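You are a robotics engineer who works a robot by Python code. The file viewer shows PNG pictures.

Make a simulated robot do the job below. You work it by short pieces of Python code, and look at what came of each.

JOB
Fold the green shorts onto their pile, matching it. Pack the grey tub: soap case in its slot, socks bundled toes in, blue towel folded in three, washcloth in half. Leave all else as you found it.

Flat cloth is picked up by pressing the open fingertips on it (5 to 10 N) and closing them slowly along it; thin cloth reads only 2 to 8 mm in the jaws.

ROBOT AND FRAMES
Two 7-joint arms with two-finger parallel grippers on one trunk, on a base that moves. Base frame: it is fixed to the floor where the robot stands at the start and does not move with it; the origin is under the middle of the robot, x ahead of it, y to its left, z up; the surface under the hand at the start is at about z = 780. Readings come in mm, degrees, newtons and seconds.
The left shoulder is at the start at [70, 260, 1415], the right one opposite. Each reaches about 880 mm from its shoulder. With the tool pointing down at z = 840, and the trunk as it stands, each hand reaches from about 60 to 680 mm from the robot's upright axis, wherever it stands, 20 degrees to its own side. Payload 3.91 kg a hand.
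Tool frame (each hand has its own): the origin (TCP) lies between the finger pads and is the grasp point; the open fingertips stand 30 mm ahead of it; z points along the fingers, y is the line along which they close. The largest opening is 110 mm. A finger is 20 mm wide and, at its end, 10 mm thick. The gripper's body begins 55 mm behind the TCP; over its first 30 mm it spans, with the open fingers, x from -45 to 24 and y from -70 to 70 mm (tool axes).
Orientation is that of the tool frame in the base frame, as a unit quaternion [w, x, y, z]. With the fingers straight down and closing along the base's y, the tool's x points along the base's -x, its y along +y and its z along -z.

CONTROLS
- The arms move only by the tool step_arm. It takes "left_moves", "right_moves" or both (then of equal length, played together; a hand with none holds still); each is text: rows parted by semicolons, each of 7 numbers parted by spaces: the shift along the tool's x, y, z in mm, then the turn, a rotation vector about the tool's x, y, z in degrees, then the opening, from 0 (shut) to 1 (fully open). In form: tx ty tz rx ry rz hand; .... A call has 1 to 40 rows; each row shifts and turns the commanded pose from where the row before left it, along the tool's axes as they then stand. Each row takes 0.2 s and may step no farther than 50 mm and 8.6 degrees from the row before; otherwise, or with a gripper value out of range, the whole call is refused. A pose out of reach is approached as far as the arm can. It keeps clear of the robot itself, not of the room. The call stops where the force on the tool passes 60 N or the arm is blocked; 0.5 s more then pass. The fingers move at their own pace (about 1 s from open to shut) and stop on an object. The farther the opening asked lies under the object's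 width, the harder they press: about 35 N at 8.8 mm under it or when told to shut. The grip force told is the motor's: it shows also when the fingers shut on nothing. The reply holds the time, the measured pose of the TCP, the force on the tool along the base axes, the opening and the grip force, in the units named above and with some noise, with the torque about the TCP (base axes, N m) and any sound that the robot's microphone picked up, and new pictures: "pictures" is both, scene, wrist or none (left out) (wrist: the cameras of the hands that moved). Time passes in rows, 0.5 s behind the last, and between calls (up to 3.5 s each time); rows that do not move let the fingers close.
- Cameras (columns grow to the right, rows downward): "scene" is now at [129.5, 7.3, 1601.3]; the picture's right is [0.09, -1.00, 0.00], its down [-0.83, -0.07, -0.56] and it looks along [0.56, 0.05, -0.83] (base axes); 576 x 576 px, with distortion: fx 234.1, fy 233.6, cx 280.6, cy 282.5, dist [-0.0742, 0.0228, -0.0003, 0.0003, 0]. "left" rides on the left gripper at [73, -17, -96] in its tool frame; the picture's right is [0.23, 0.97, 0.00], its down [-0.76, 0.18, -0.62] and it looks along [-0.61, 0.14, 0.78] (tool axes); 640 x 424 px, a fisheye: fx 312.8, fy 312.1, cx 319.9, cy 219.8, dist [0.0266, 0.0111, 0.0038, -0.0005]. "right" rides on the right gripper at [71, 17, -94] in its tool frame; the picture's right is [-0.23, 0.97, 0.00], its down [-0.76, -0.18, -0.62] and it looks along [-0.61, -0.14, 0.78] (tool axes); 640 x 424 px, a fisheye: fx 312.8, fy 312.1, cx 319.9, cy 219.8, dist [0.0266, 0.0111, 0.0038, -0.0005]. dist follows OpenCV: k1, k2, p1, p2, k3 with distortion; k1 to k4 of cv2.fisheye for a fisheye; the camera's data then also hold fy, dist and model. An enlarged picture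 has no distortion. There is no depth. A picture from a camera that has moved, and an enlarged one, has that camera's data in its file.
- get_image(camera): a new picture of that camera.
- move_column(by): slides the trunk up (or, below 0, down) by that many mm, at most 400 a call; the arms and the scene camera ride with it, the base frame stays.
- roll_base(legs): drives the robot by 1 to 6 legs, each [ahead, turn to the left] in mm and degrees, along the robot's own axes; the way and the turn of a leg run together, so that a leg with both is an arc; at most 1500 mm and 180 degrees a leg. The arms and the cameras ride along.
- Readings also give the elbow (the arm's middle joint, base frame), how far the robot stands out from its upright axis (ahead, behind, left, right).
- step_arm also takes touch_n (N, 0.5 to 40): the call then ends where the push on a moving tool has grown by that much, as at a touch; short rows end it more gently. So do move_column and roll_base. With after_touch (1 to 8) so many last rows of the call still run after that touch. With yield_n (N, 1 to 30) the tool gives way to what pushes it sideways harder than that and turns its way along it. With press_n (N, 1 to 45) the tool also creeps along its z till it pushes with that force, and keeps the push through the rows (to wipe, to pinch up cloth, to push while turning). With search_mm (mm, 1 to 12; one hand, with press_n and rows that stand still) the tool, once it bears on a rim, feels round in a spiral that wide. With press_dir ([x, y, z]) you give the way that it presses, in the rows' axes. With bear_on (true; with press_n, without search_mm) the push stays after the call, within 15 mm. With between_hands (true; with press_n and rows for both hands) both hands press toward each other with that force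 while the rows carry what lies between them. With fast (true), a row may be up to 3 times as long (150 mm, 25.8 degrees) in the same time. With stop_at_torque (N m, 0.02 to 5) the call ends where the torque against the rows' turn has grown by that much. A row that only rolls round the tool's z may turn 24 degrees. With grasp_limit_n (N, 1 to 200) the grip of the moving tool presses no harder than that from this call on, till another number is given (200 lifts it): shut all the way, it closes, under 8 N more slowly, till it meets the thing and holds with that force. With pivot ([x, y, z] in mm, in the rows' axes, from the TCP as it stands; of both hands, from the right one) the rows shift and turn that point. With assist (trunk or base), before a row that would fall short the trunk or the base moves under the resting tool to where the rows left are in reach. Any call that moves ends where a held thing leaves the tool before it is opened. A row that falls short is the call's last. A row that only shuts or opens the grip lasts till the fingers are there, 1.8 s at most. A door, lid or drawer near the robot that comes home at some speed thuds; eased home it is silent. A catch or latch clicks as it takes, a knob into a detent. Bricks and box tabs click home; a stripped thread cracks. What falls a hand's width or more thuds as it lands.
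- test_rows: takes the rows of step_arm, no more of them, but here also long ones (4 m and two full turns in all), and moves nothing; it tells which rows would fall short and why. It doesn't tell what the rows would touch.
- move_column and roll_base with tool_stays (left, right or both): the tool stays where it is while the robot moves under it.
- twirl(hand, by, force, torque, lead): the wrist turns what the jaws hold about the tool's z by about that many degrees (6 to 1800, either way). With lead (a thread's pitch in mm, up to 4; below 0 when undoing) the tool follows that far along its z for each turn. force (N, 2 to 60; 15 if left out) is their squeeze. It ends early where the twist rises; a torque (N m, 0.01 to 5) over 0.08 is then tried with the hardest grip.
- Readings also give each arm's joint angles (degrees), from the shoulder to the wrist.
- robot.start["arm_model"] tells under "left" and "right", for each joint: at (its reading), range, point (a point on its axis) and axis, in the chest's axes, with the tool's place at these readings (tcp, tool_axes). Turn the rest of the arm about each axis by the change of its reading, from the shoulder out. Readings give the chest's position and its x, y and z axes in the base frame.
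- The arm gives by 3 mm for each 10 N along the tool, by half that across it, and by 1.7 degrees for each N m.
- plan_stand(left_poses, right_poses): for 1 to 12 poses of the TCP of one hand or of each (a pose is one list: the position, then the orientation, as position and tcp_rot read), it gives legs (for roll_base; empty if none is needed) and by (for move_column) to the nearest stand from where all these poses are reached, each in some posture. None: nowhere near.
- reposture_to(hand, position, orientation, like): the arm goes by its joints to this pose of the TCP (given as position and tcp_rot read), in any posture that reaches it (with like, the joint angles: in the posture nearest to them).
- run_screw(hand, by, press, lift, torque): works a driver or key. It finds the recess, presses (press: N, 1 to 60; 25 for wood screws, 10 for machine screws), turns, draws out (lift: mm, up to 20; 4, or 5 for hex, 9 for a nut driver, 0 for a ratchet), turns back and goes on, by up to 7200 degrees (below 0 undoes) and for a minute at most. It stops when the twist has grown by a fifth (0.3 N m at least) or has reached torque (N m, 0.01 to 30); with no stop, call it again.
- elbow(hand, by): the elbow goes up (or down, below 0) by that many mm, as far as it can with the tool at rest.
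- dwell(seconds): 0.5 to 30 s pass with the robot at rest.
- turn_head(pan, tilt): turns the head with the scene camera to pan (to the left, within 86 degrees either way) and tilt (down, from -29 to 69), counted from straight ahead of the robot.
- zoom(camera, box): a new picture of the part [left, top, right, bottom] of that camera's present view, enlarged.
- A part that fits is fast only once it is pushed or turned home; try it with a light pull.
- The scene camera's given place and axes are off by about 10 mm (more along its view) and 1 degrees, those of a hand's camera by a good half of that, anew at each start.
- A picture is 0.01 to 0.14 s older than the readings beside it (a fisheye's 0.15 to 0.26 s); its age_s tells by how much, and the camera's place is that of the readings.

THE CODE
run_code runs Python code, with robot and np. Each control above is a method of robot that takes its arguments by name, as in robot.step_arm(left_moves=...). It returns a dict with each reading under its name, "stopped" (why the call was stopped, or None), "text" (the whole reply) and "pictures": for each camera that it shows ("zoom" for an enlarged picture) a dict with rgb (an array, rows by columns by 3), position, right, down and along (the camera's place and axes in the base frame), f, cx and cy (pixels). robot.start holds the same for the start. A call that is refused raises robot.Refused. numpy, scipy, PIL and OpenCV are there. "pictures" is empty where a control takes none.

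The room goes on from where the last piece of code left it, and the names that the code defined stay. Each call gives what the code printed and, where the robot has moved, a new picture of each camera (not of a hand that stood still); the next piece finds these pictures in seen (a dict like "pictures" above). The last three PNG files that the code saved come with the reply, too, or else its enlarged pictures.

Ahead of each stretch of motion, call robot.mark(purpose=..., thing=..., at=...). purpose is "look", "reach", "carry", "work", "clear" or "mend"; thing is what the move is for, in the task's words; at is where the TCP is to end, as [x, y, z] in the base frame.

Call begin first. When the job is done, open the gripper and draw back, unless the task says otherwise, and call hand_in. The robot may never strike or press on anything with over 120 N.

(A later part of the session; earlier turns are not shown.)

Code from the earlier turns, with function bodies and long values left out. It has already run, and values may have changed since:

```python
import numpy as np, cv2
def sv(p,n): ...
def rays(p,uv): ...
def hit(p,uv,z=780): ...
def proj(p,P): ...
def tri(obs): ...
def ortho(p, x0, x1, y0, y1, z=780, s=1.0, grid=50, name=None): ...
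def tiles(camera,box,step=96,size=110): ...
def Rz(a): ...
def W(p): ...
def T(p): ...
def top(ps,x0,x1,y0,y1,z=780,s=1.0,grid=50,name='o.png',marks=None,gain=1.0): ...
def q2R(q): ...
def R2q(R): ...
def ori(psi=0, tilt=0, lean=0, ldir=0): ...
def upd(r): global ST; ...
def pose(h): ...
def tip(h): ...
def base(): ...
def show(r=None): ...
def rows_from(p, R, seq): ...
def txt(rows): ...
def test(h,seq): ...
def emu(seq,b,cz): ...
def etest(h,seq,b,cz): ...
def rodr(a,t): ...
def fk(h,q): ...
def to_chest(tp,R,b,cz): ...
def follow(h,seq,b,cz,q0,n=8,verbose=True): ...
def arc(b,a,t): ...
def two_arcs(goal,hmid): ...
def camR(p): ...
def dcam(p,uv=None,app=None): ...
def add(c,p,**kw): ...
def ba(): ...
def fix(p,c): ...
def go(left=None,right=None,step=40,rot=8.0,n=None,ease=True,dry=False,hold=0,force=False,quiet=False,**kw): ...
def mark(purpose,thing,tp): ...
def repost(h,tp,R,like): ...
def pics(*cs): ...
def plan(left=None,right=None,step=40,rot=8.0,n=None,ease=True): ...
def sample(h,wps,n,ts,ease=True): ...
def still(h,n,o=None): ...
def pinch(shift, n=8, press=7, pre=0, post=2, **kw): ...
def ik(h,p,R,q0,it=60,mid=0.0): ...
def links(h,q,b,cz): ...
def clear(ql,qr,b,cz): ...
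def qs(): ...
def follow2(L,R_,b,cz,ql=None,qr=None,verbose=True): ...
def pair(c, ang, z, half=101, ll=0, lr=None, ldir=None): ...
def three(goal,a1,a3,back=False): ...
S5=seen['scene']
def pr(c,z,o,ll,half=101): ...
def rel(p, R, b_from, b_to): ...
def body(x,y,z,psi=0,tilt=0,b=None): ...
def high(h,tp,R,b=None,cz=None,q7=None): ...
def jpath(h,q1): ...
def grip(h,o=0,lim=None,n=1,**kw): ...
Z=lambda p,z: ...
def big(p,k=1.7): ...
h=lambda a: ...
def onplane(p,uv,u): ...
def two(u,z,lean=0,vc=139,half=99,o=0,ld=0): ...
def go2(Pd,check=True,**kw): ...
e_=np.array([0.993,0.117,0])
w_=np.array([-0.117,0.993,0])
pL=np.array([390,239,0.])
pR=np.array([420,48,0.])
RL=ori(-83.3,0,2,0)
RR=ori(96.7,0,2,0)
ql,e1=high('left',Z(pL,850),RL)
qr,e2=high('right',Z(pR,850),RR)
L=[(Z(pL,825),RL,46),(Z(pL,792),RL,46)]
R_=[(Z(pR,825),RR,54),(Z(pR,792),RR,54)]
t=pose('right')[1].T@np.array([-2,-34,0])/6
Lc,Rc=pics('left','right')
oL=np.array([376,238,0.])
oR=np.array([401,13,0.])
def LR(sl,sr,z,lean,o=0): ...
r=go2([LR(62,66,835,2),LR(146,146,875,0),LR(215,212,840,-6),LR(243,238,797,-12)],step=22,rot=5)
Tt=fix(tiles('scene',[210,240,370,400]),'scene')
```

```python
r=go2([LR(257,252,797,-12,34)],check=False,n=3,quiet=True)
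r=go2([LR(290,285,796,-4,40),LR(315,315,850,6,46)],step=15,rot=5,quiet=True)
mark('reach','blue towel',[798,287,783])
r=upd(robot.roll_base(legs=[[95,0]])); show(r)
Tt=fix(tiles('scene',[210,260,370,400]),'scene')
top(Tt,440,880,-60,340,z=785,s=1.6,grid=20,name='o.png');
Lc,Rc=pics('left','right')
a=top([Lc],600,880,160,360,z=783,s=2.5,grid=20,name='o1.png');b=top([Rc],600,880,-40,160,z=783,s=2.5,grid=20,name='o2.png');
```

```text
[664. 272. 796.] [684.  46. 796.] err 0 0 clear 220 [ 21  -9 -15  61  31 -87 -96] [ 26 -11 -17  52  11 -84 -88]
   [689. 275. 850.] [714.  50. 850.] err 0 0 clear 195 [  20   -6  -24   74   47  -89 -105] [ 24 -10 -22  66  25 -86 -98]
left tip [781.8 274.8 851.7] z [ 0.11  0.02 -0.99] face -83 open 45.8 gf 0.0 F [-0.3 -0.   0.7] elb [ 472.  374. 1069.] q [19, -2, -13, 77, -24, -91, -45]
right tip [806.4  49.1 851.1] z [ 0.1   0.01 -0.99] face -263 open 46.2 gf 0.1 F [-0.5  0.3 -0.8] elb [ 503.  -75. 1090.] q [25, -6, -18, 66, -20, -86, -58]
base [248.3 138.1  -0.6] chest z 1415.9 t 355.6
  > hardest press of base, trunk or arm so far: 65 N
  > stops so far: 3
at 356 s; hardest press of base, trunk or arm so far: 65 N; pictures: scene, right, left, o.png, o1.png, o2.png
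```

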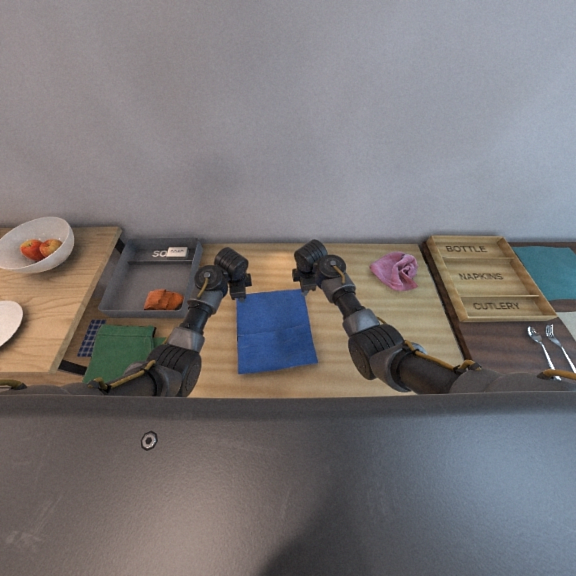

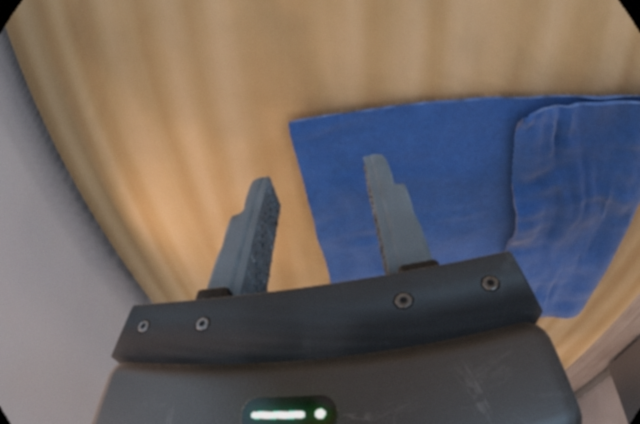

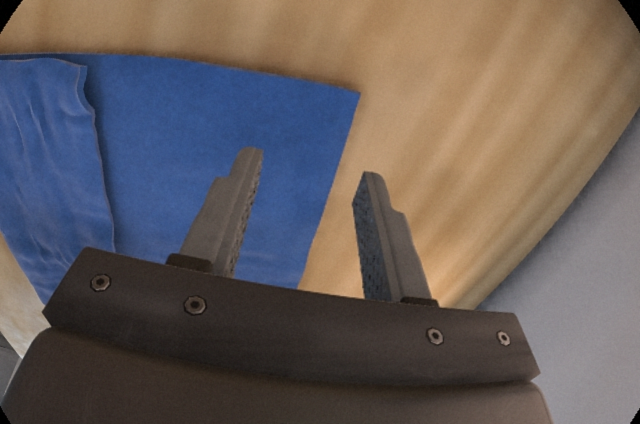

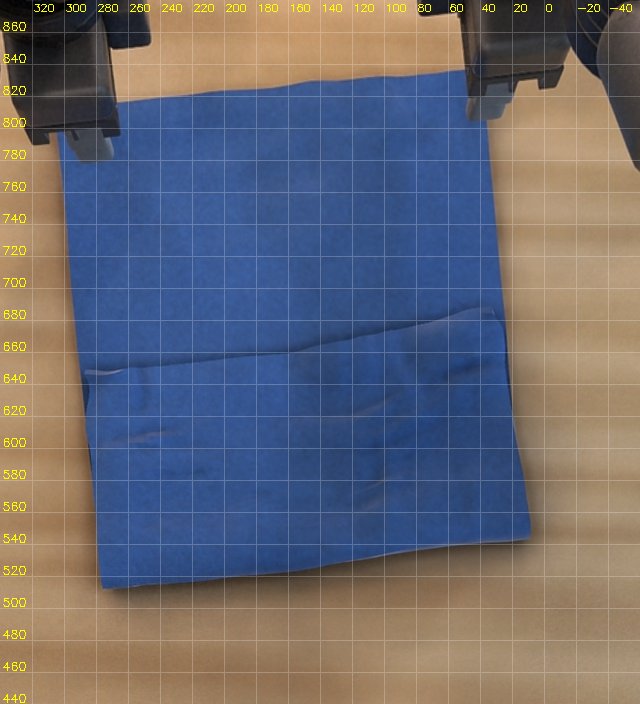

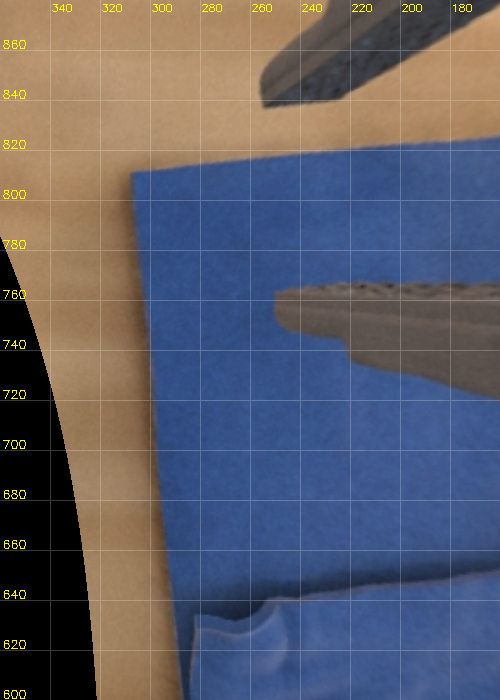

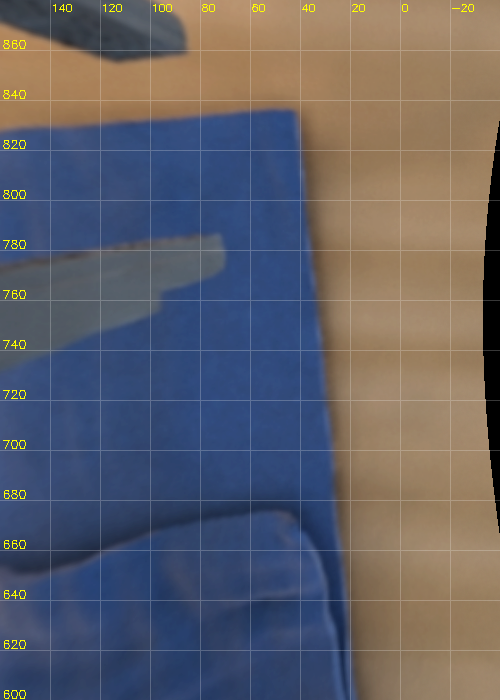

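```python
fL=np.array([813,287,0.]); fR=np.array([835,62,0.])
def PP(a,b,z,lean,o=0): return (Z(a,z),ori(-84,0,lean,6),o),(Z(b,z),ori(96,0,lean,6),o)
r=go2([PP(fL-16*e_,fR-16*e_,820,0,44),PP(fL-16*e_,fR-16*e_,791,-2,44)],step=15,quiet=True)
mark('work','blue towel',[554,261,800])
r=pinch({'left':-19*e_,'right':-19*e_},n=8,pre=6,press=7)
cL=np.array([514,256,0.]); cR=np.array([541,30,0.])
r=go2([PP(fL-62*e_,fR-62*e_,835,4),PP((fL+cL)/2,(fR+cR)/2,880,14),PP(cL+72*e_,cR+72*e_,845,22),PP(cL+41*e_,cR+41*e_,804,28)],step=22,rot=5)
Tt=fix(tiles('scene',[210,280,370,400]),'scene')
top(Tt,440,760,-60,340,z=792,s=1.6,grid=20,name='o.png');
```

```text
[797. 285. 820.] [819.  60. 820.] err 0 0 clear 224 [ 24  -8 -14  62  29 -87 -96] [ 32 -10 -18  48  -5 -81 -71]
   [797. 285. 791.] [819.  60. 791.] err 0 0 clear 226 [ 26  -7 -10  54   7 -83 -78] [ 51 -11 -35   8 -36 -53 -36]
left tip [780.3 282.9 783. ] z [-0.03 -0.   -1.  ] face -84 open 7.5 gf 10.1 F [1.4 0.2 7.1] elb [ 508.  373. 1087.] q [25, -2, -12, 55, -23, -81, -49]
right tip [803.2  58.7 782.7] z [-0.03 -0.   -1.  ] face -264 open 7.8 gf 5.7 F [2.1 0.7 7.2] elb [ 551.  -53. 1127.] q [35, -9, -20, 37, -16, -73, -60]
base [248.3 138.1  -0.6] chest z 1415.9 t 360.7
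  > left joints allow a turn about the tool's z of: [250.0, -110.0]
  > right joints allow a turn about the tool's z of: [50.0, -140.0]
  > hardest press of base, trunk or arm so far: 65 N
  > stops so far: 3
   [751. 280. 835.] [773.  55. 835.] err 0 0 clear 226 [  64   16 -107   74  -58  -21   64] [  65    5 -107   61  -59  -16   50]
   [664. 272. 880.] [688.  46. 880.] err 0 0 clear 227 [  64   18 -109  105  -70  -45   92] [  65   13 -108   98  -65  -41   74]
   [585. 264. 845.] [612.  38. 845.] err 0 0 clear 209 [  54   11 -116  109  -82  -65  114] [  52   16 -108  106  -65  -64   76]
   [555. 261. 804.] [582.  35. 804.] err 0 0 clear 228 [  40   16 -110  103  -65  -82   89] [  46   20 -120  104  -20  -75   42]
left tip [553.6 260.1 801.6] z [ 0.46  0.05 -0.88] face -84 open 5.9 gf 4.3 F [ 0.4 -0.3  0.6] elb [ 533.  519. 1126.] q [38, 23, -115, 107, -11, -84, 40]
right tip [579.2  34.2 801.6] z [ 0.46  0.05 -0.89] face -264 open 3.5 gf 32.5 F [-0.6 -0.2 -0.2] elb [ 497. -261. 1113.] q [33, 26, -109, 104, 15, -75, -3]
base [248.2 138.1  -0.6] chest z 1415.8 t 364.6
  > left joints allow a turn about the tool's z of: [310.0, -280.0]
  > right joints allow a turn about the tool's z of: [250.0, -270.0]
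  > hardest press of base, trunk or arm so far: 65 N
  > stops so far: 3
at 365 s; hardest press of base, trunk or arm so far: 65 N; pictures: scene, right, left, o.png
```

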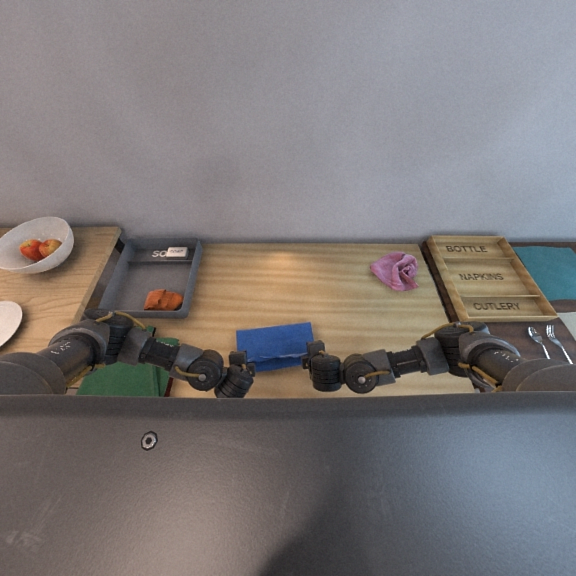

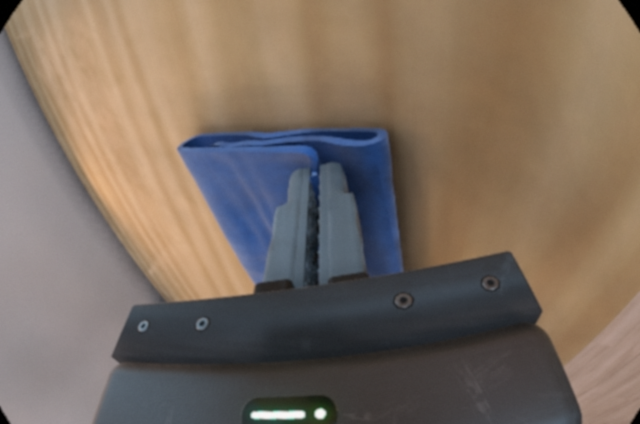

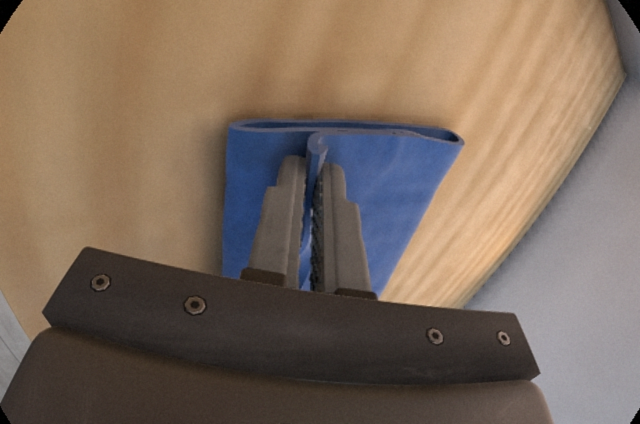

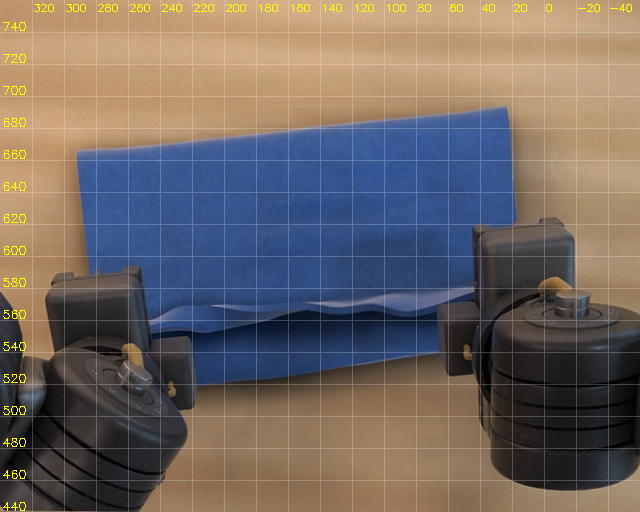

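```python
r=go2([PP(cL+29*e_,cR+29*e_,806,28,34)],check=False,n=3,quiet=True)
r=go2([PP(cL-6*e_,cR-6*e_,805,22,40),PP(cL+4*e_-12*w_,cR+4*e_+12*w_,850,10,50)],step=14,rot=5)
Tt=fix(tiles('scene',[210,280,370,400]),'scene')
top(Tt,440,760,-60,340,z=792,s=1.6,grid=20,name='o.png');
a=robot.zoom(camera='left',box=[240,20,520,300])['pictures']['zoom']; b=robot.zoom(camera='right',box=[120,20,400,300])['pictures']['zoom']
sv(np.hstack([a['rgb'],b['rgb']]),'z2.png')
```

```text
[508. 255. 805.] [535.  29. 805.] err 0 0 clear 228 [  29   26 -104  110  -19  -86   38] [  25   28 -101  109   14  -78  -10]
   [519. 245. 850.] [544.  42. 850.] err 0 0 clear 204 [ 19  22 -97 115  68 -98 -54] [ 16  18 -88 111  75 -97 -84]
left tip [519.4 244.5 850.5] z [ 0.17  0.02 -0.98] face -84 open 50.0 gf 0.0 F [-0.1  0.   0.2] elb [ 302.  491. 1048.] q [-6, 18, -47, 117, -18, -95, -16]
right tip [543.1  42.5 849.6] z [ 0.17  0.02 -0.99] face -264 open 49.7 gf 0.1 F [-0.3 -0.1 -0.4] elb [ 296. -188. 1042.] q [-6, 13, -42, 114, -16, -93, -37]
base [248.3 138.1  -0.6] chest z 1415.8 t 367.7
  > left joints allow a turn about the tool's z of: [180.0, -220.0]
  > right joints allow a turn about the tool's z of: [260.0, -160.0]
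  > hardest press of base, trunk or arm so far: 65 N
  > stops so far: 3
at 368 s; hardest press of base, trunk or arm so far: 65 N; pictures: scene, right, left, o.png, z2.png
```

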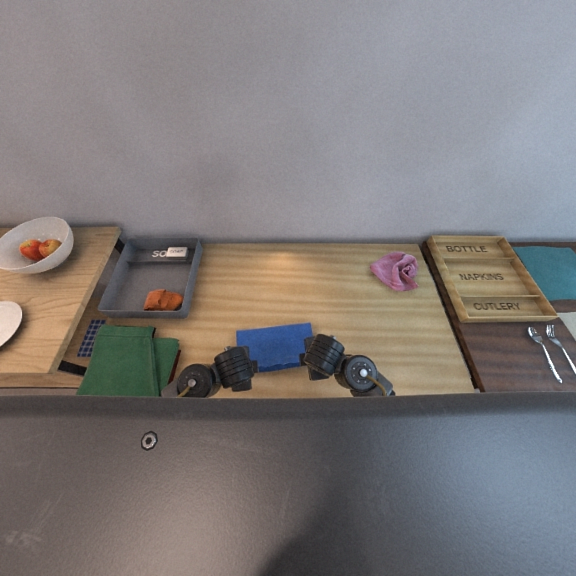

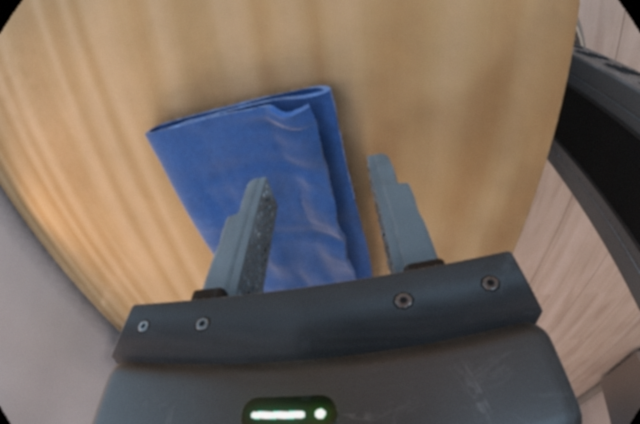

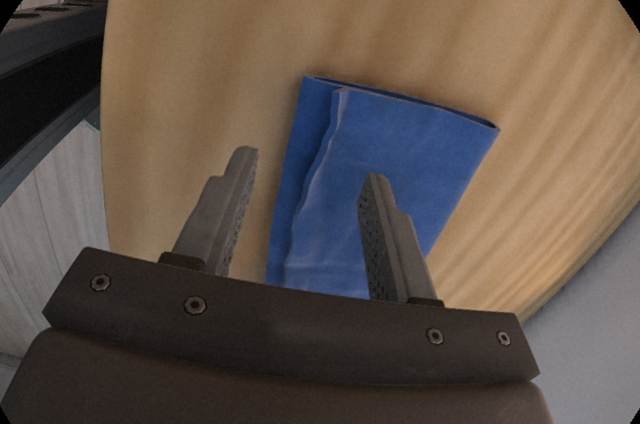

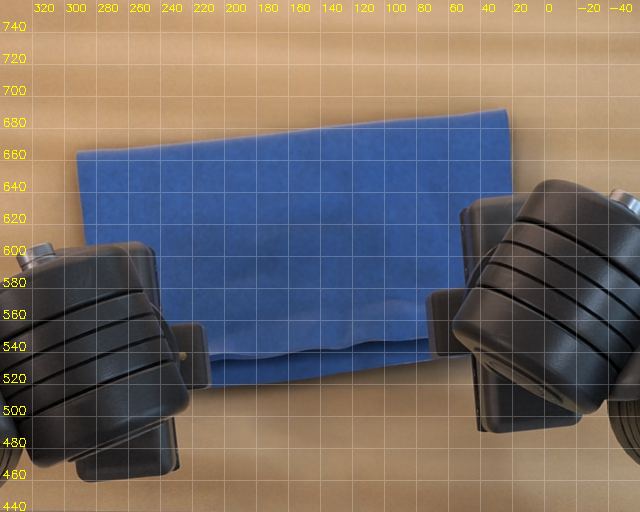

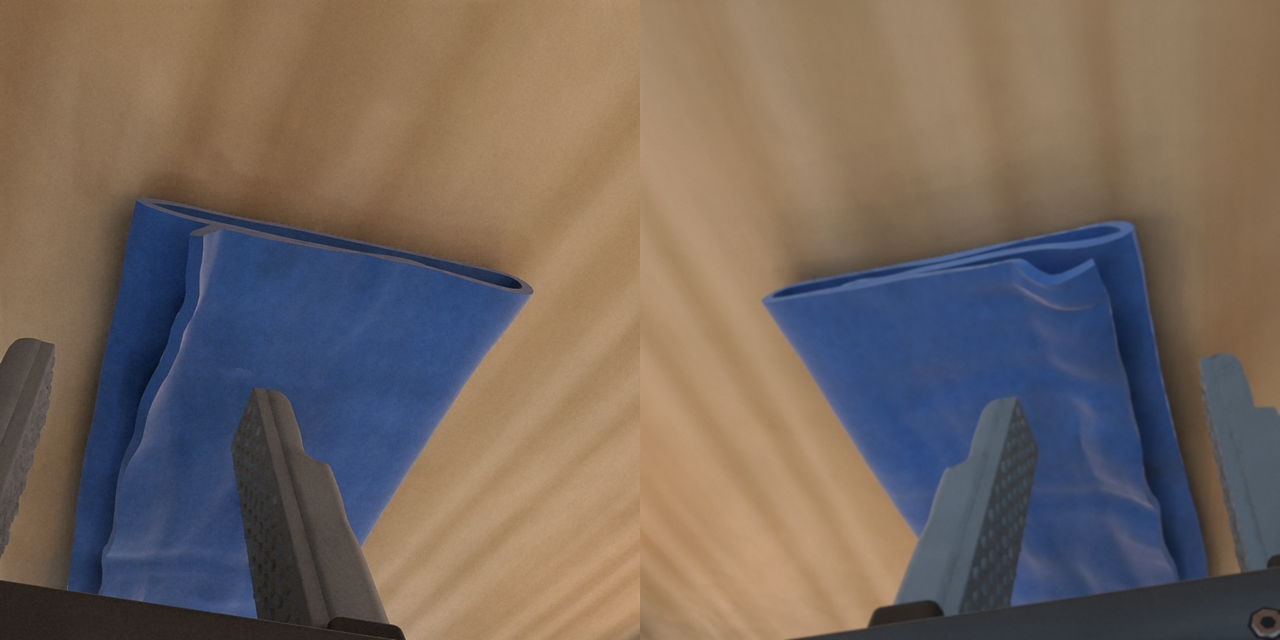

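```python
print('bowl',T(hit(fix(S5,'scene'),[(298,212),(327,212),(270,212)],965)).round())
def tw(u,z,lean,o=0,vl=712,vr=534): return (np.array([u,vl,z],float),ori(-90,0,lean,0),o),(np.array([u,vr,z],float),ori(90,0,lean,0),o)
for b in [(330,480,15),(350,450,20),(340,420,25)]:
    print(b)
    Pd=[tw(945,950,18),tw(935,890,18),tw(860,805,28),tw(815,820,25)]
    ql,qr=qs()
    for p in Pd:
        wl,ql=follow('left',[p[0]],b,1400,ql); wr,qr=follow('right',[p[1]],b,1400,qr); print(round(clear(ql,qr,b,1400)))
gL=np.array([518,226,0.]); gR=np.array([537.5,49,0.])
mark('reach','blue towel',Z(gL+20*e_,786))
r=go2([PP(gL+18*e_,gR+18*e_,825,9,52),PP(gL+20*e_,gR+20*e_,798,9,52)],step=15,quiet=True)
mark('carry','blue towel',[860,712,805])
r=pinch({'left':22*e_,'right':22*e_},n=9,pre=7,press=8,post=3)
```

```text
bowl [[ 943. 1032.  965.]
 [1019.  924.  965.]
 [ 871. 1137.  965.]]
(330, 480, 15)
    left [945. 712. 950.] err 0 q [  35  -14  -19   67   35  -86 -116] elbow [ 579.  713. 1116.]
    right [945. 534. 950.] err 0 q [  36   -4  -45   73   72  -97 -104] elbow [ 682.  356. 1109.]
127
    left [935. 712. 890.] err 0 q [ 31  -8 -18  64  -7 -78 -78] elbow [ 558.  747. 1097.]
    right [935. 534. 890.] err 0 q [ 27  -5 -34  73  40 -86 -81] elbow [ 637.  346. 1077.]
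178
    left [860. 712. 805.] err 0 q [  58   15 -107   72  -29  -38   27] elbow [ 614.  895. 1195.]
    right [860. 534. 805.] err 0 q [ 25  10 -63  79   0 -75 -14] elbow [ 644.  252. 1065.]
178
    left [815. 712. 820.] err 0 q [  59   19 -107   84  -37  -43   34] elbow [ 607.  919. 1203.]
    right [815. 534. 820.] err 0 q [  57    6 -105   80  -64  -55   86] elbow [ 770.  317. 1185.]
178
(350, 450, 20)
    left [945. 712. 950.] err 0 q [  34  -15  -19   67   33  -85 -119] elbow [ 579.  693. 1117.]
    right [945. 534. 950.] err 0 q [  38    2  -56   77   81 -105  -98] elbow [ 733.  325. 1112.]
133
    left [935. 712. 890.] err 0 q [ 32  -9 -19  63 -11 -78 -77] elbow [ 558.  730. 1099.]
    right [935. 534. 890.] err 0 q [ 26  -3 -40  76  54 -89 -85] elbow [ 668.  330. 1072.]
178
    left [860. 712. 805.] err 0 q [  58   14 -107   72  -28  -36   22] elbow [ 599.  884. 1194.]
    right [860. 534. 805.] err 0 q [ 22  10 -64  81  18 -78 -25] elbow [ 662.  246. 1055.]
178
    left [815. 712. 820.] err 0 q [  59   18 -107   83  -35  -41   29] elbow [ 588.  909. 1202.]
    right [815. 534. 820.] err 0 q [ 20  11 -67  89  26 -85 -30] elbow [ 651.  239. 1050.]
178
(340, 420, 25)
    left [945. 712. 950.] err 0 q [  39  -17  -16   58   14  -81 -107] elbow [ 570.  681. 1140.]
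    right [945. 534. 950.] err 0 q [  38    4  -54   76   81 -105  -97] elbow [ 739.  321. 1114.]
150
    left [935. 712. 890.] err 0 q [  70   -6 -106   38  -50   -8   20] elbow [ 638.  772. 1267.]
    right [935. 534. 890.] err 0 q [ 27  -2 -37  75  53 -89 -83] elbow [ 676.  322. 1074.]
178
    left [860. 712. 805.] err 0 q [  59    9 -107   63  -28  -29   17] elbow [ 569.  848. 1196.]
    right [860. 534. 805.] err 0 q [ 22  10 -61  79  19 -78 -24] elbow [ 671.  244. 1056.]
178
    left [815. 712. 820.] err 0 q [  60   14 -107   76  -34  -34   23] elbow [ 556.  879. 1206.]
    right [815. 534. 820.] err 0 q [ 20  10 -65  87  29 -85 -31] elbow [ 659.  239. 1051.]
178
   [536. 228. 825.] [555.  51. 825.] err 0 0 clear 175 [ 12  15 -84 105  76 -94 -75] [   7   11  -72  102   76  -92 -101]
   [538. 228. 798.] [557.  51. 798.] err 0 0 clear 177 [  0  11 -65 101  63 -85 -80] [ -4   7 -55  99  52 -83 -94]
left tip [559.9 229.6 789.5] z [ 0.16  0.01 -0.99] face -84 open 7.7 gf 29.6 F [-2.3 -2.2  8.4] elb [ 339.  469. 1043.] q [0, 14, -47, 100, -19, -84, -16]
right tip [579.2  54.4 788.1] z [ 0.16  0.03 -0.99] face -264 open 10.2 gf 32.7 F [-3.   0.6  8.2] elb [ 333. -173. 1040.] q [-1, 11, -43, 98, -16, -82, -36]
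base [248.2 138.1  -0.6] chest z 1415.8 t 373.4
  > left joints allow a turn about the tool's z of: [280.0, -210.0]
  > right joints allow a turn about the tool's z of: [170.0, -260.0]
  > hardest press of base, trunk or arm so far: 65 N
  > stops so far: 3
at 373 s; hardest press of base, trunk or arm so far: 65 N; pictures: scene, right, left
```

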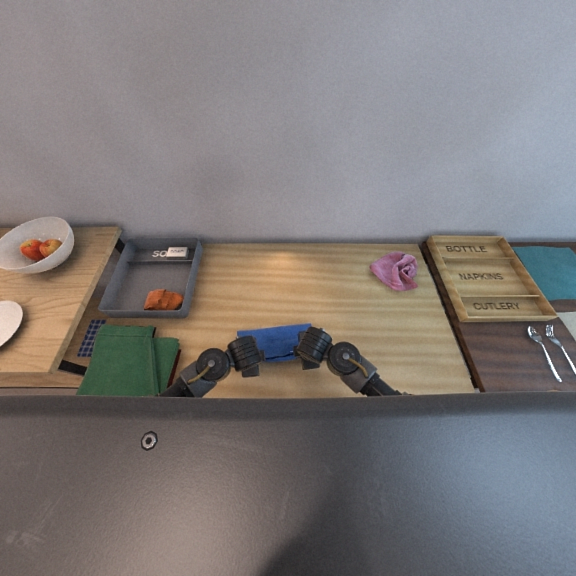

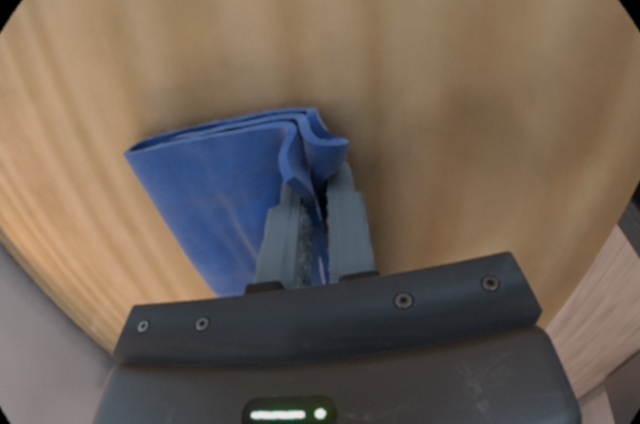

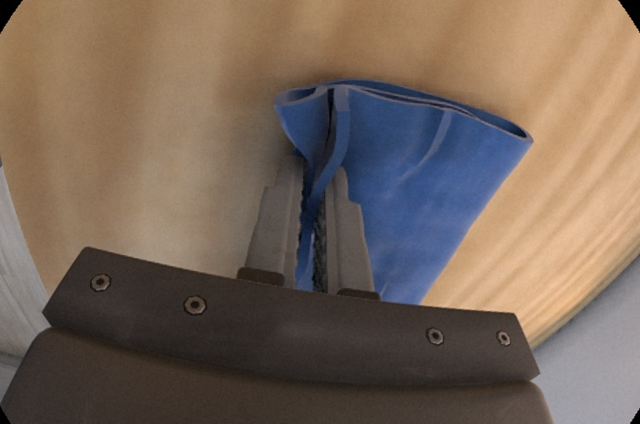

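```python
bU=(355,355,30)
hl,hr=tw(880,1035,25,vl=690,vr=513)
a=rel(hl[0],hl[1],base(),bU); b=rel(hr[0],hr[1],base(),bU); print(a[0].round(),b[0].round())
Pd=[PP(gL+75*e_,gR+75*e_,850,12),PP(gL+150*e_,gR+150*e_,930,22),((a[0],a[1],0),(b[0],b[1],0))]
r=go2(Pd,step=28,rot=5)
legs=three(bU,40,40); print(legs)
r=upd(robot.roll_base(legs=legs)); show(r)
```

```text
[ 871.  159. 1035.] [ 781.    7. 1035.]
   [592. 235. 850.] [612.  58. 850.] err 0 0 clear 171 [ 18  15 -83 105  78 -98 -79] [  13    9  -70  100   78  -94 -104]
   [667. 244. 930.] [686.  67. 930.] err 0 0 clear 178 [  37   20  -96  113   73 -104  -61] [  30   13  -84  107   78 -100  -90]
   [ 871.  159. 1035.] [ 781.    7. 1035.] err 0 7 clear 118 [  35  -14  -30   81   67  -96 -152] [  27    8  -41  108    0 -113  -22]
left tip [ 873.2  159.1 1030.6] z [ 0.36 -0.21 -0.91] face -121 open 7.2 gf 27.7 F [-0.3 -1.   0.3] elb [ 694.  436. 1362.] q [83, 11, -102, 81, -56, -21, 36]
right tip [ 783.9    6.3 1031.7] z [ 0.36 -0.22 -0.91] face 59 open 7.3 gf 22.4 F [-0.   0.4 -0.5] elb [ 695. -121. 1435.] q [95, 3, -123, 101, -72, -20, 130]
base [248.3 138.1  -0.6] chest z 1416.1 t 382.5
  > left joints allow a turn about the tool's z of: [230.0, -160.0]
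  > right joints allow a turn about the tool's z of: [40.0, -310.0]
  > hardest press of base, trunk or arm so far: 65 N
  > stops so far: 3
[[40, 73.06335475233463], [172.57608221067295, 0], [40, -42.46335475233464]]
STOPPED: stopped in leg 2: the robot was blocked (the scanner: something stands in the base's way); the commanded pose is now the measured one
left tip [ 462.4  842.9 1030.2] z [ 0.3   0.29 -0.91] face -47 open 7.0 gf 27.6 F [ 0.9 -0.4  0.3] elb [ 146.  751. 1362.] q [83, 11, -102, 81, -57, -21, 36]
right tip [ 583.1  712.7 1031.6] z [ 0.31  0.28 -0.91] face -227 open 7.2 gf 22.8 F [-0.6  0.5 -1. ] elb [ 678.  592. 1434.] q [95, 3, -123, 101, -72, -20, 130]
base [303.1 239.7  72.8] chest z 1416.1 t 390.2
  > hardest press of base, trunk or arm so far: 65 N
  > stops so far: 4
  > stopped in leg 2: the robot was blocked (the scanner: something stands in the base's way); the commanded pose is now the measured one
at 390 s; hardest press of base, trunk or arm so far: 65 N; pictures: scene, right, left
```

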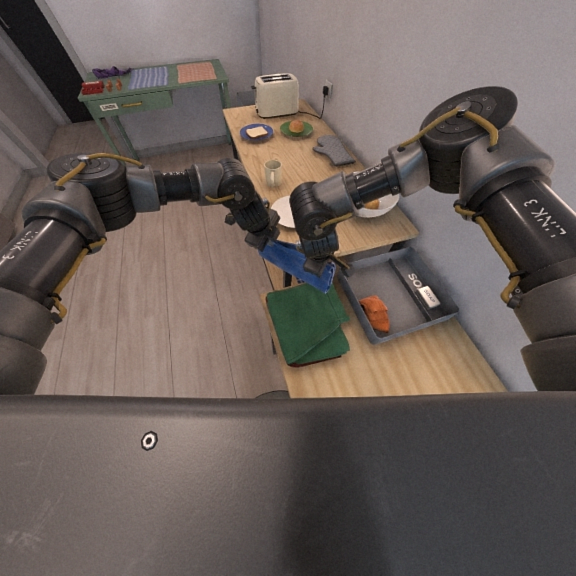

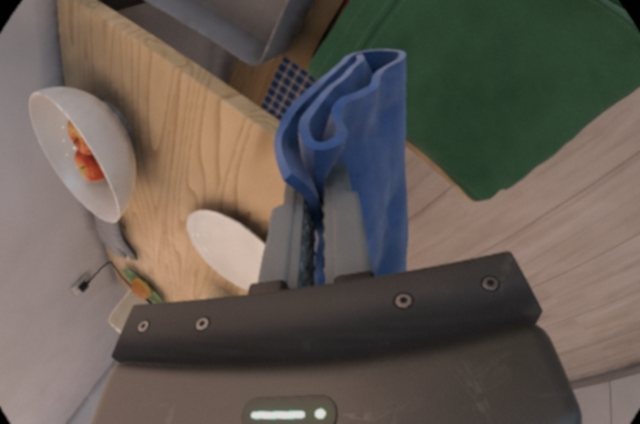

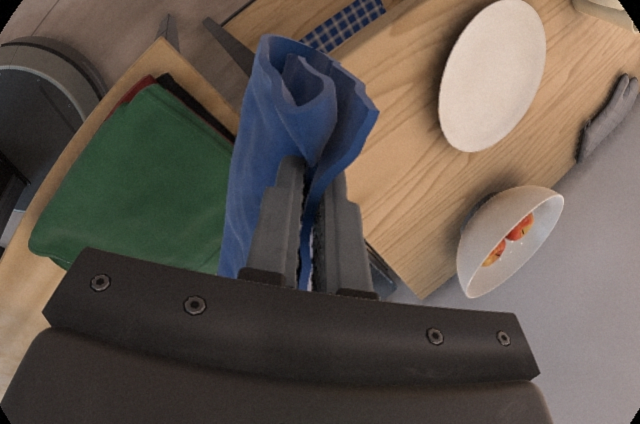

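```python
b=arc(base(),78,-41); print(b)
Pd=[tw(925,1000,22,vl=709,vr=532),tw(932,900,22,vl=709,vr=532),tw(860,806,28,vl=709,vr=532),tw(815,825,22,vl=709,vr=532)]
for cz in(1416,1340): follow2([p[0] for p in Pd],[p[1] for p in Pd],b,cz)
r=upd(robot.roll_base(legs=[[78,-41]])); show(r)
Tt=fix(tiles('scene',[220,220,400,390]),'scene')
top(Tt,690,1100,440,850,z=783,s=1.6,grid=20,name='o.png');
```

```text
[349.83524097 300.11650993  31.8       ]
   [ 925.  709. 1000.] [ 925.  532. 1000.] err 0 0 clear 175 [  81    3 -107   51  -50   -3   18] [  84    3 -111   74  -74  -21  105]
   [932. 709. 900.] [932. 532. 900.] err 0 0 clear 167 [  68  -11 -114   15  -41   11    6] [  71    1 -108   57  -64  -29   89]
   [860. 709. 806.] [860. 532. 806.] err 0 0 clear 177 [  58    7 -107   44  -25  -11    3] [  56   -5 -107   49  -56  -45   85]
   [815. 709. 825.] [815. 532. 825.] err 0 0 clear 176 [  62   13 -107   59  -34  -17    9] [  59   -5 -106   59  -65  -42   96]
   [ 925.  709. 1000.] [ 925.  532. 1000.] err 0 0 clear 172 [  90    5 -107   59  -55    0   25] [  95    3 -113   82  -76  -12  111]
   [932. 709. 900.] [932. 532. 900.] err 0 0 clear 175 [  78    0 -107   43  -48   -1   14] [  81    3 -110   69  -72  -23  100]
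   [860. 709. 806.] [860. 532. 806.] err 0 0 clear 175 [  67   13 -107   63  -33  -18   12] [  66   -3 -108   65  -71  -42  104]
   [815. 709. 825.] [815. 532. 825.] err 0 0 clear 172 [  71   17 -107   74  -42  -20   19] [  70   -4 -110   74  -76  -35  114]
left tip [ 866.4  650.4 1030.3] z [ 0.41  0.02 -0.91] face -88 open 7.2 gf 27.5 F [ 0.5 -1.   0.1] elb [ 566.  790. 1362.] q [83, 11, -102, 81, -56, -21, 36]
right tip [ 872.2  473.2 1031.4] z [ 0.42  0.   -0.91] face -268 open 7.2 gf 22.1 F [ 0.3  1.  -0.4] elb [ 864.  320. 1434.] q [95, 3, -123, 101, -73, -20, 130]
base [347.5 300.7  31.7] chest z 1416.1 t 392.9
  > hardest press of base, trunk or arm so far: 65 N
  > stops so far: 4
at 393 s; hardest press of base, trunk or arm so far: 65 N; pictures: scene, right, left, o.png
```

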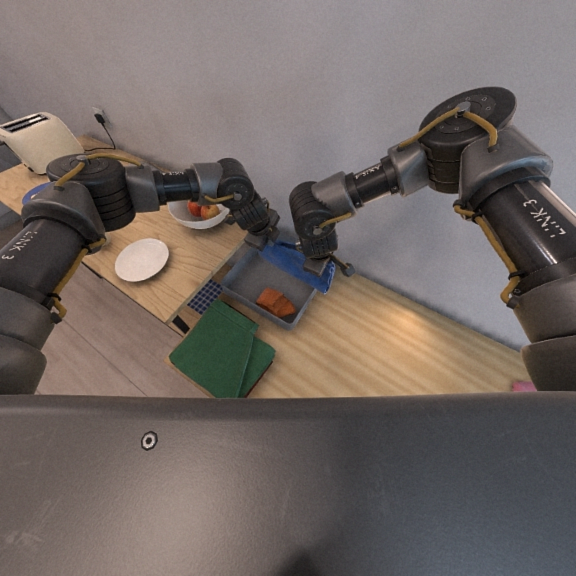

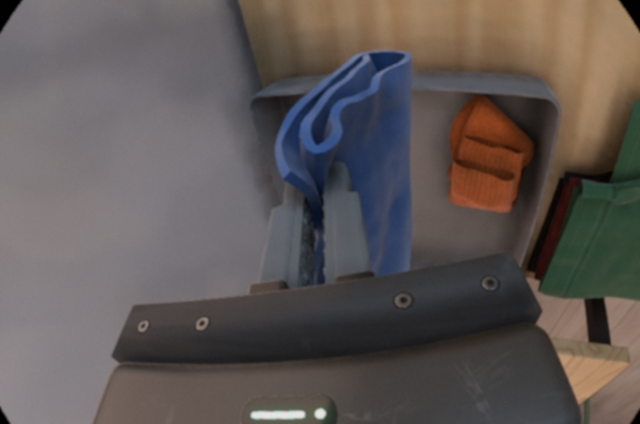

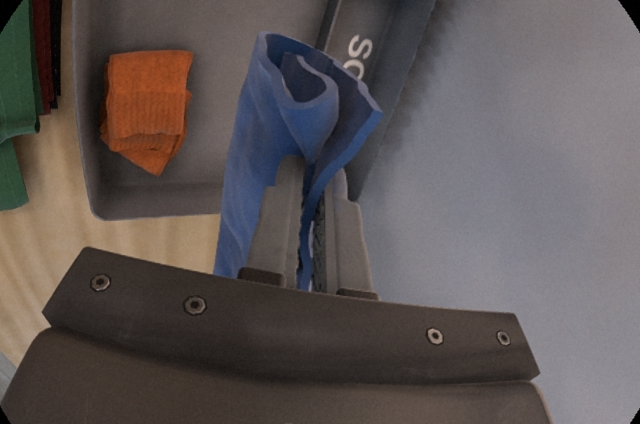

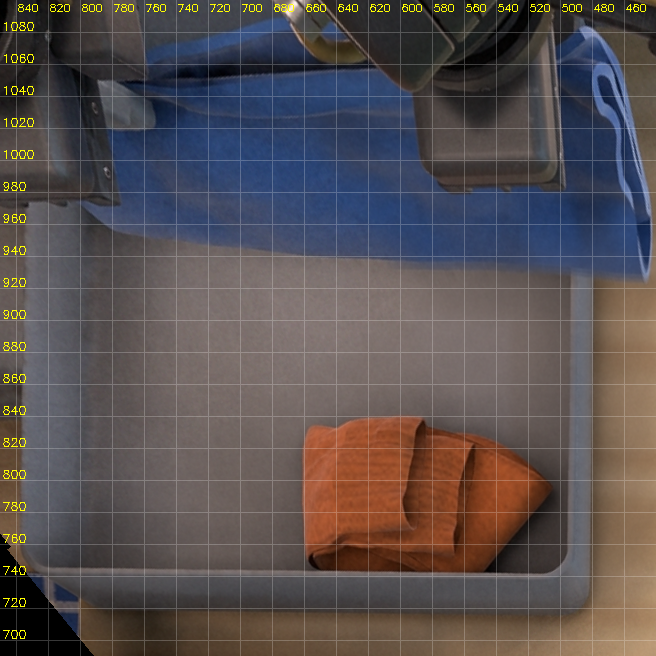

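```python
Sc,Lc,Rc=pics('scene','left','right')
def app(p,uv,z): return proj(p,W([uv[0],uv[1],z]))[0]
for n,o in [('br',[(Sc,app(Sc,(927,446),783)),(Rc,(409,52))]),('bl',[(Sc,app(Sc,(962,788),783)),(Lc,(262,33))])]:
    X,e=tri(o); print(n,T(X).round(),e)
```

```text
br [845. 432. 925.] [0.3, 0.3]
bl [857. 702. 949.] [1.5, 1.5]
at 394 s; hardest press of base, trunk or arm so far: 65 N; pictures: none, as the robot has not moved
```

```python
tw2=lambda u,z,l,o=0: tw(u,z,l,o,vl=718,vr=541)
r=go2([tw2(965,1030,25)],step=30,quiet=True)
r=upd(robot.move_column(by=-100))
r=go2([tw2(978,895,25),tw2(935,848,26),tw2(868,808,28)],step=14,rot=4)
Tt=fix(tiles('scene',[210,220,370,390]),'scene')
top(Tt,690,1100,440,850,z=795,s=1.6,grid=20,name='o.png');
a=robot.zoom(camera='left',box=[200,20,560,380])['pictures']['zoom']; b=robot.zoom(camera='right',box=[80,20,440,380])['pictures']['zoom']
sv(np.hstack([a['rgb'],b['rgb']]),'z2.png')
```

```text
[ 965.  718. 1030.] [ 965.  541. 1030.] err 0 0 clear 170 [  83   -3 -108   37  -49    4   13] [  87    3 -111   68  -73  -20   99]
   [978. 718. 895.] [978. 541. 895.] err 0 0 clear 155 [  78  -13 -121   16  -43   19   14] [  82    2 -109   61  -70  -23   92]
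   [935. 718. 848.] [935. 541. 848.] err 0 0 clear 177 [  75    2 -107   42  -42   -4   11] [  76    1 -108   63  -70  -30   97]
   [868. 718. 808.] [868. 541. 808.] err 0 0 clear 174 [  70   14 -107   65  -35  -17   14] [  70   -4 -109   66  -74  -39  106]
left tip [868.4 718.6 807.3] z [ 0.47 -0.   -0.88] face -90 open 7.2 gf 26.9 F [ 0.4 -0.7  0.6] elb [ 524.  793. 1161.] q [66, 15, -97, 63, -39, -20, 6]
right tip [868.  541.9 807.5] z [ 0.47 -0.   -0.88] face 90 open 7.2 gf 22.2 F [ 0.3  0.2 -0.1] elb [ 807.  366. 1206.] q [75, -8, -122, 68, -68, -29, 114]
base [347.5 300.7  31.7] chest z 1315.4 t 400.9
  > left joints allow a turn about the tool's z of: [210.0, -280.0]
  > right joints allow a turn about the tool's z of: [250.0, -300.0]
  > hardest press of base, trunk or arm so far: 65 N
  > stops so far: 4
at 401 s; hardest press of base, trunk or arm so far: 65 N; pictures: scene, right, left, o.png, z2.png
```

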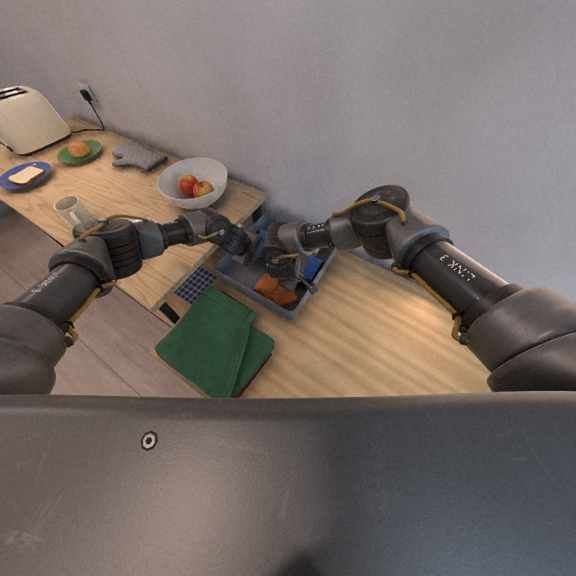

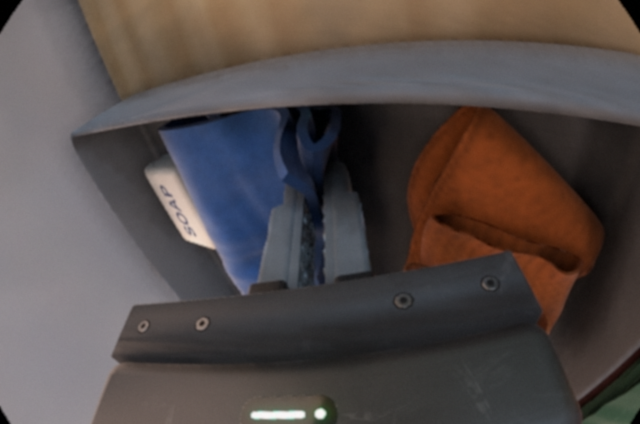

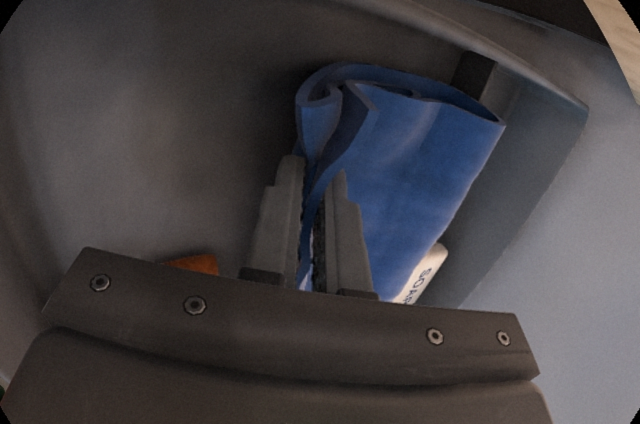

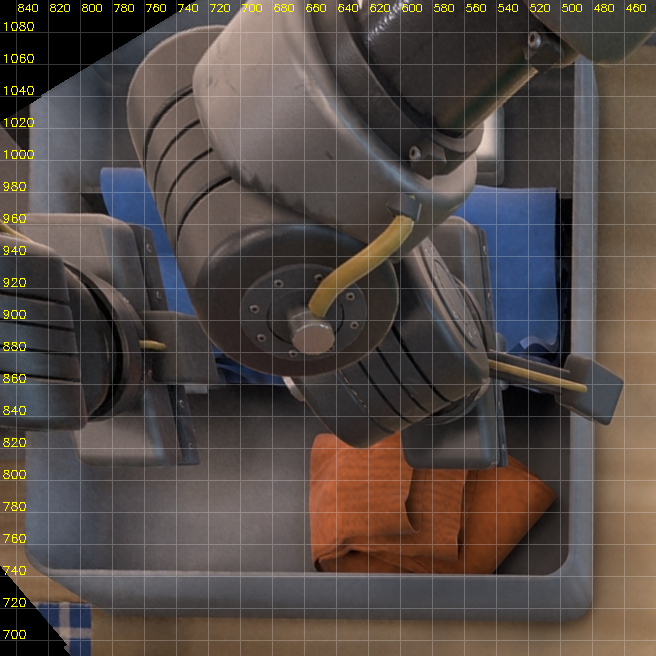

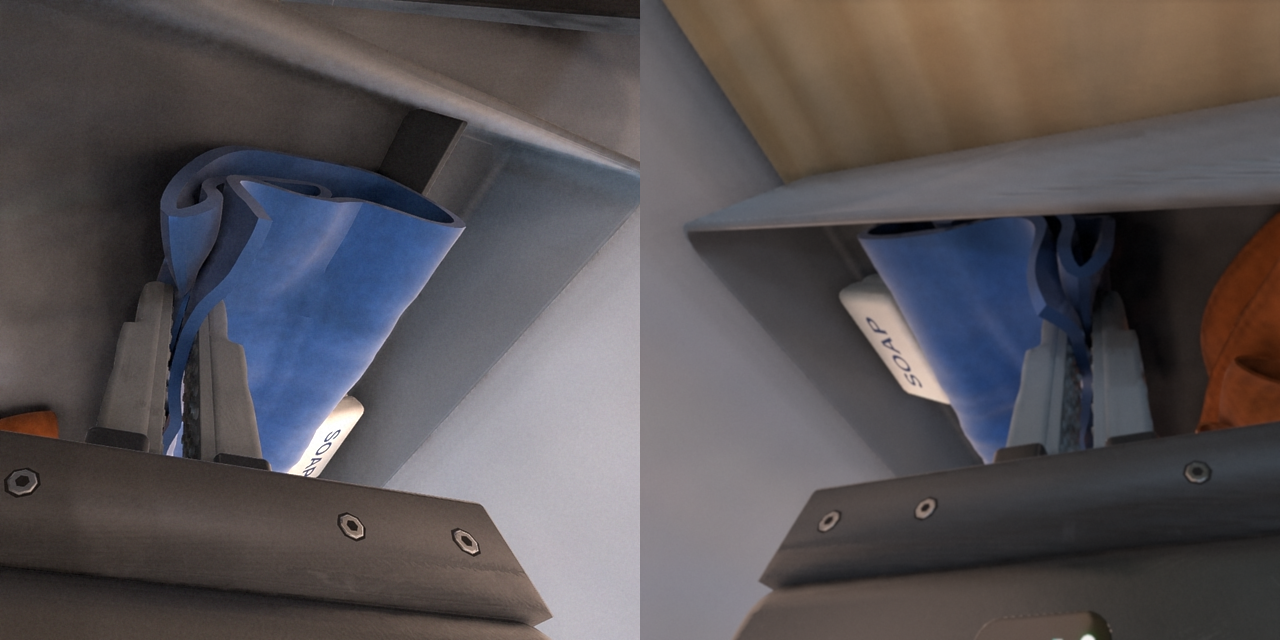

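```python
l,r_=tw2(851,806,28); l[0][0]-=2
r=go2([(l,r_)],step=5)
a=robot.zoom(camera='left',box=[200,20,560,380])['pictures']['zoom']; b=robot.zoom(camera='right',box=[80,20,440,380])['pictures']['zoom']
sv(np.hstack([a['rgb'],b['rgb']]),'z2.png')
```

```text
[849. 718. 806.] [851. 541. 806.] err 0 0 clear 173 [  70   17 -107   70  -35  -19   14] [  69   -5 -109   68  -75  -40  109]
left tip [849.  717.6 806.3] z [ 0.47 -0.   -0.88] face -90 open 7.2 gf 27.7 F [ 0.5 -0.8  0.4] elb [ 509.  807. 1159.] q [66, 18, -97, 69, -39, -23, 8]
right tip [851.1 540.5 806. ] z [ 0.47 -0.   -0.89] face -270 open 7.2 gf 21.9 F [ 0.4  0.5 -0.2] elb [ 803.  369. 1203.] q [75, -8, -122, 70, -70, -30, 116]
base [347.5 300.7  31.7] chest z 1315.4 t 402.5
  > left joints allow a turn about the tool's z of: [210.0, -280.0]
  > right joints allow a turn about the tool's z of: [250.0, -300.0]
  > hardest press of base, trunk or arm so far: 65 N
  > stops so far: 4
at 402 s; hardest press of base, trunk or arm so far: 65 N; pictures: scene, right, left, z2.png
```

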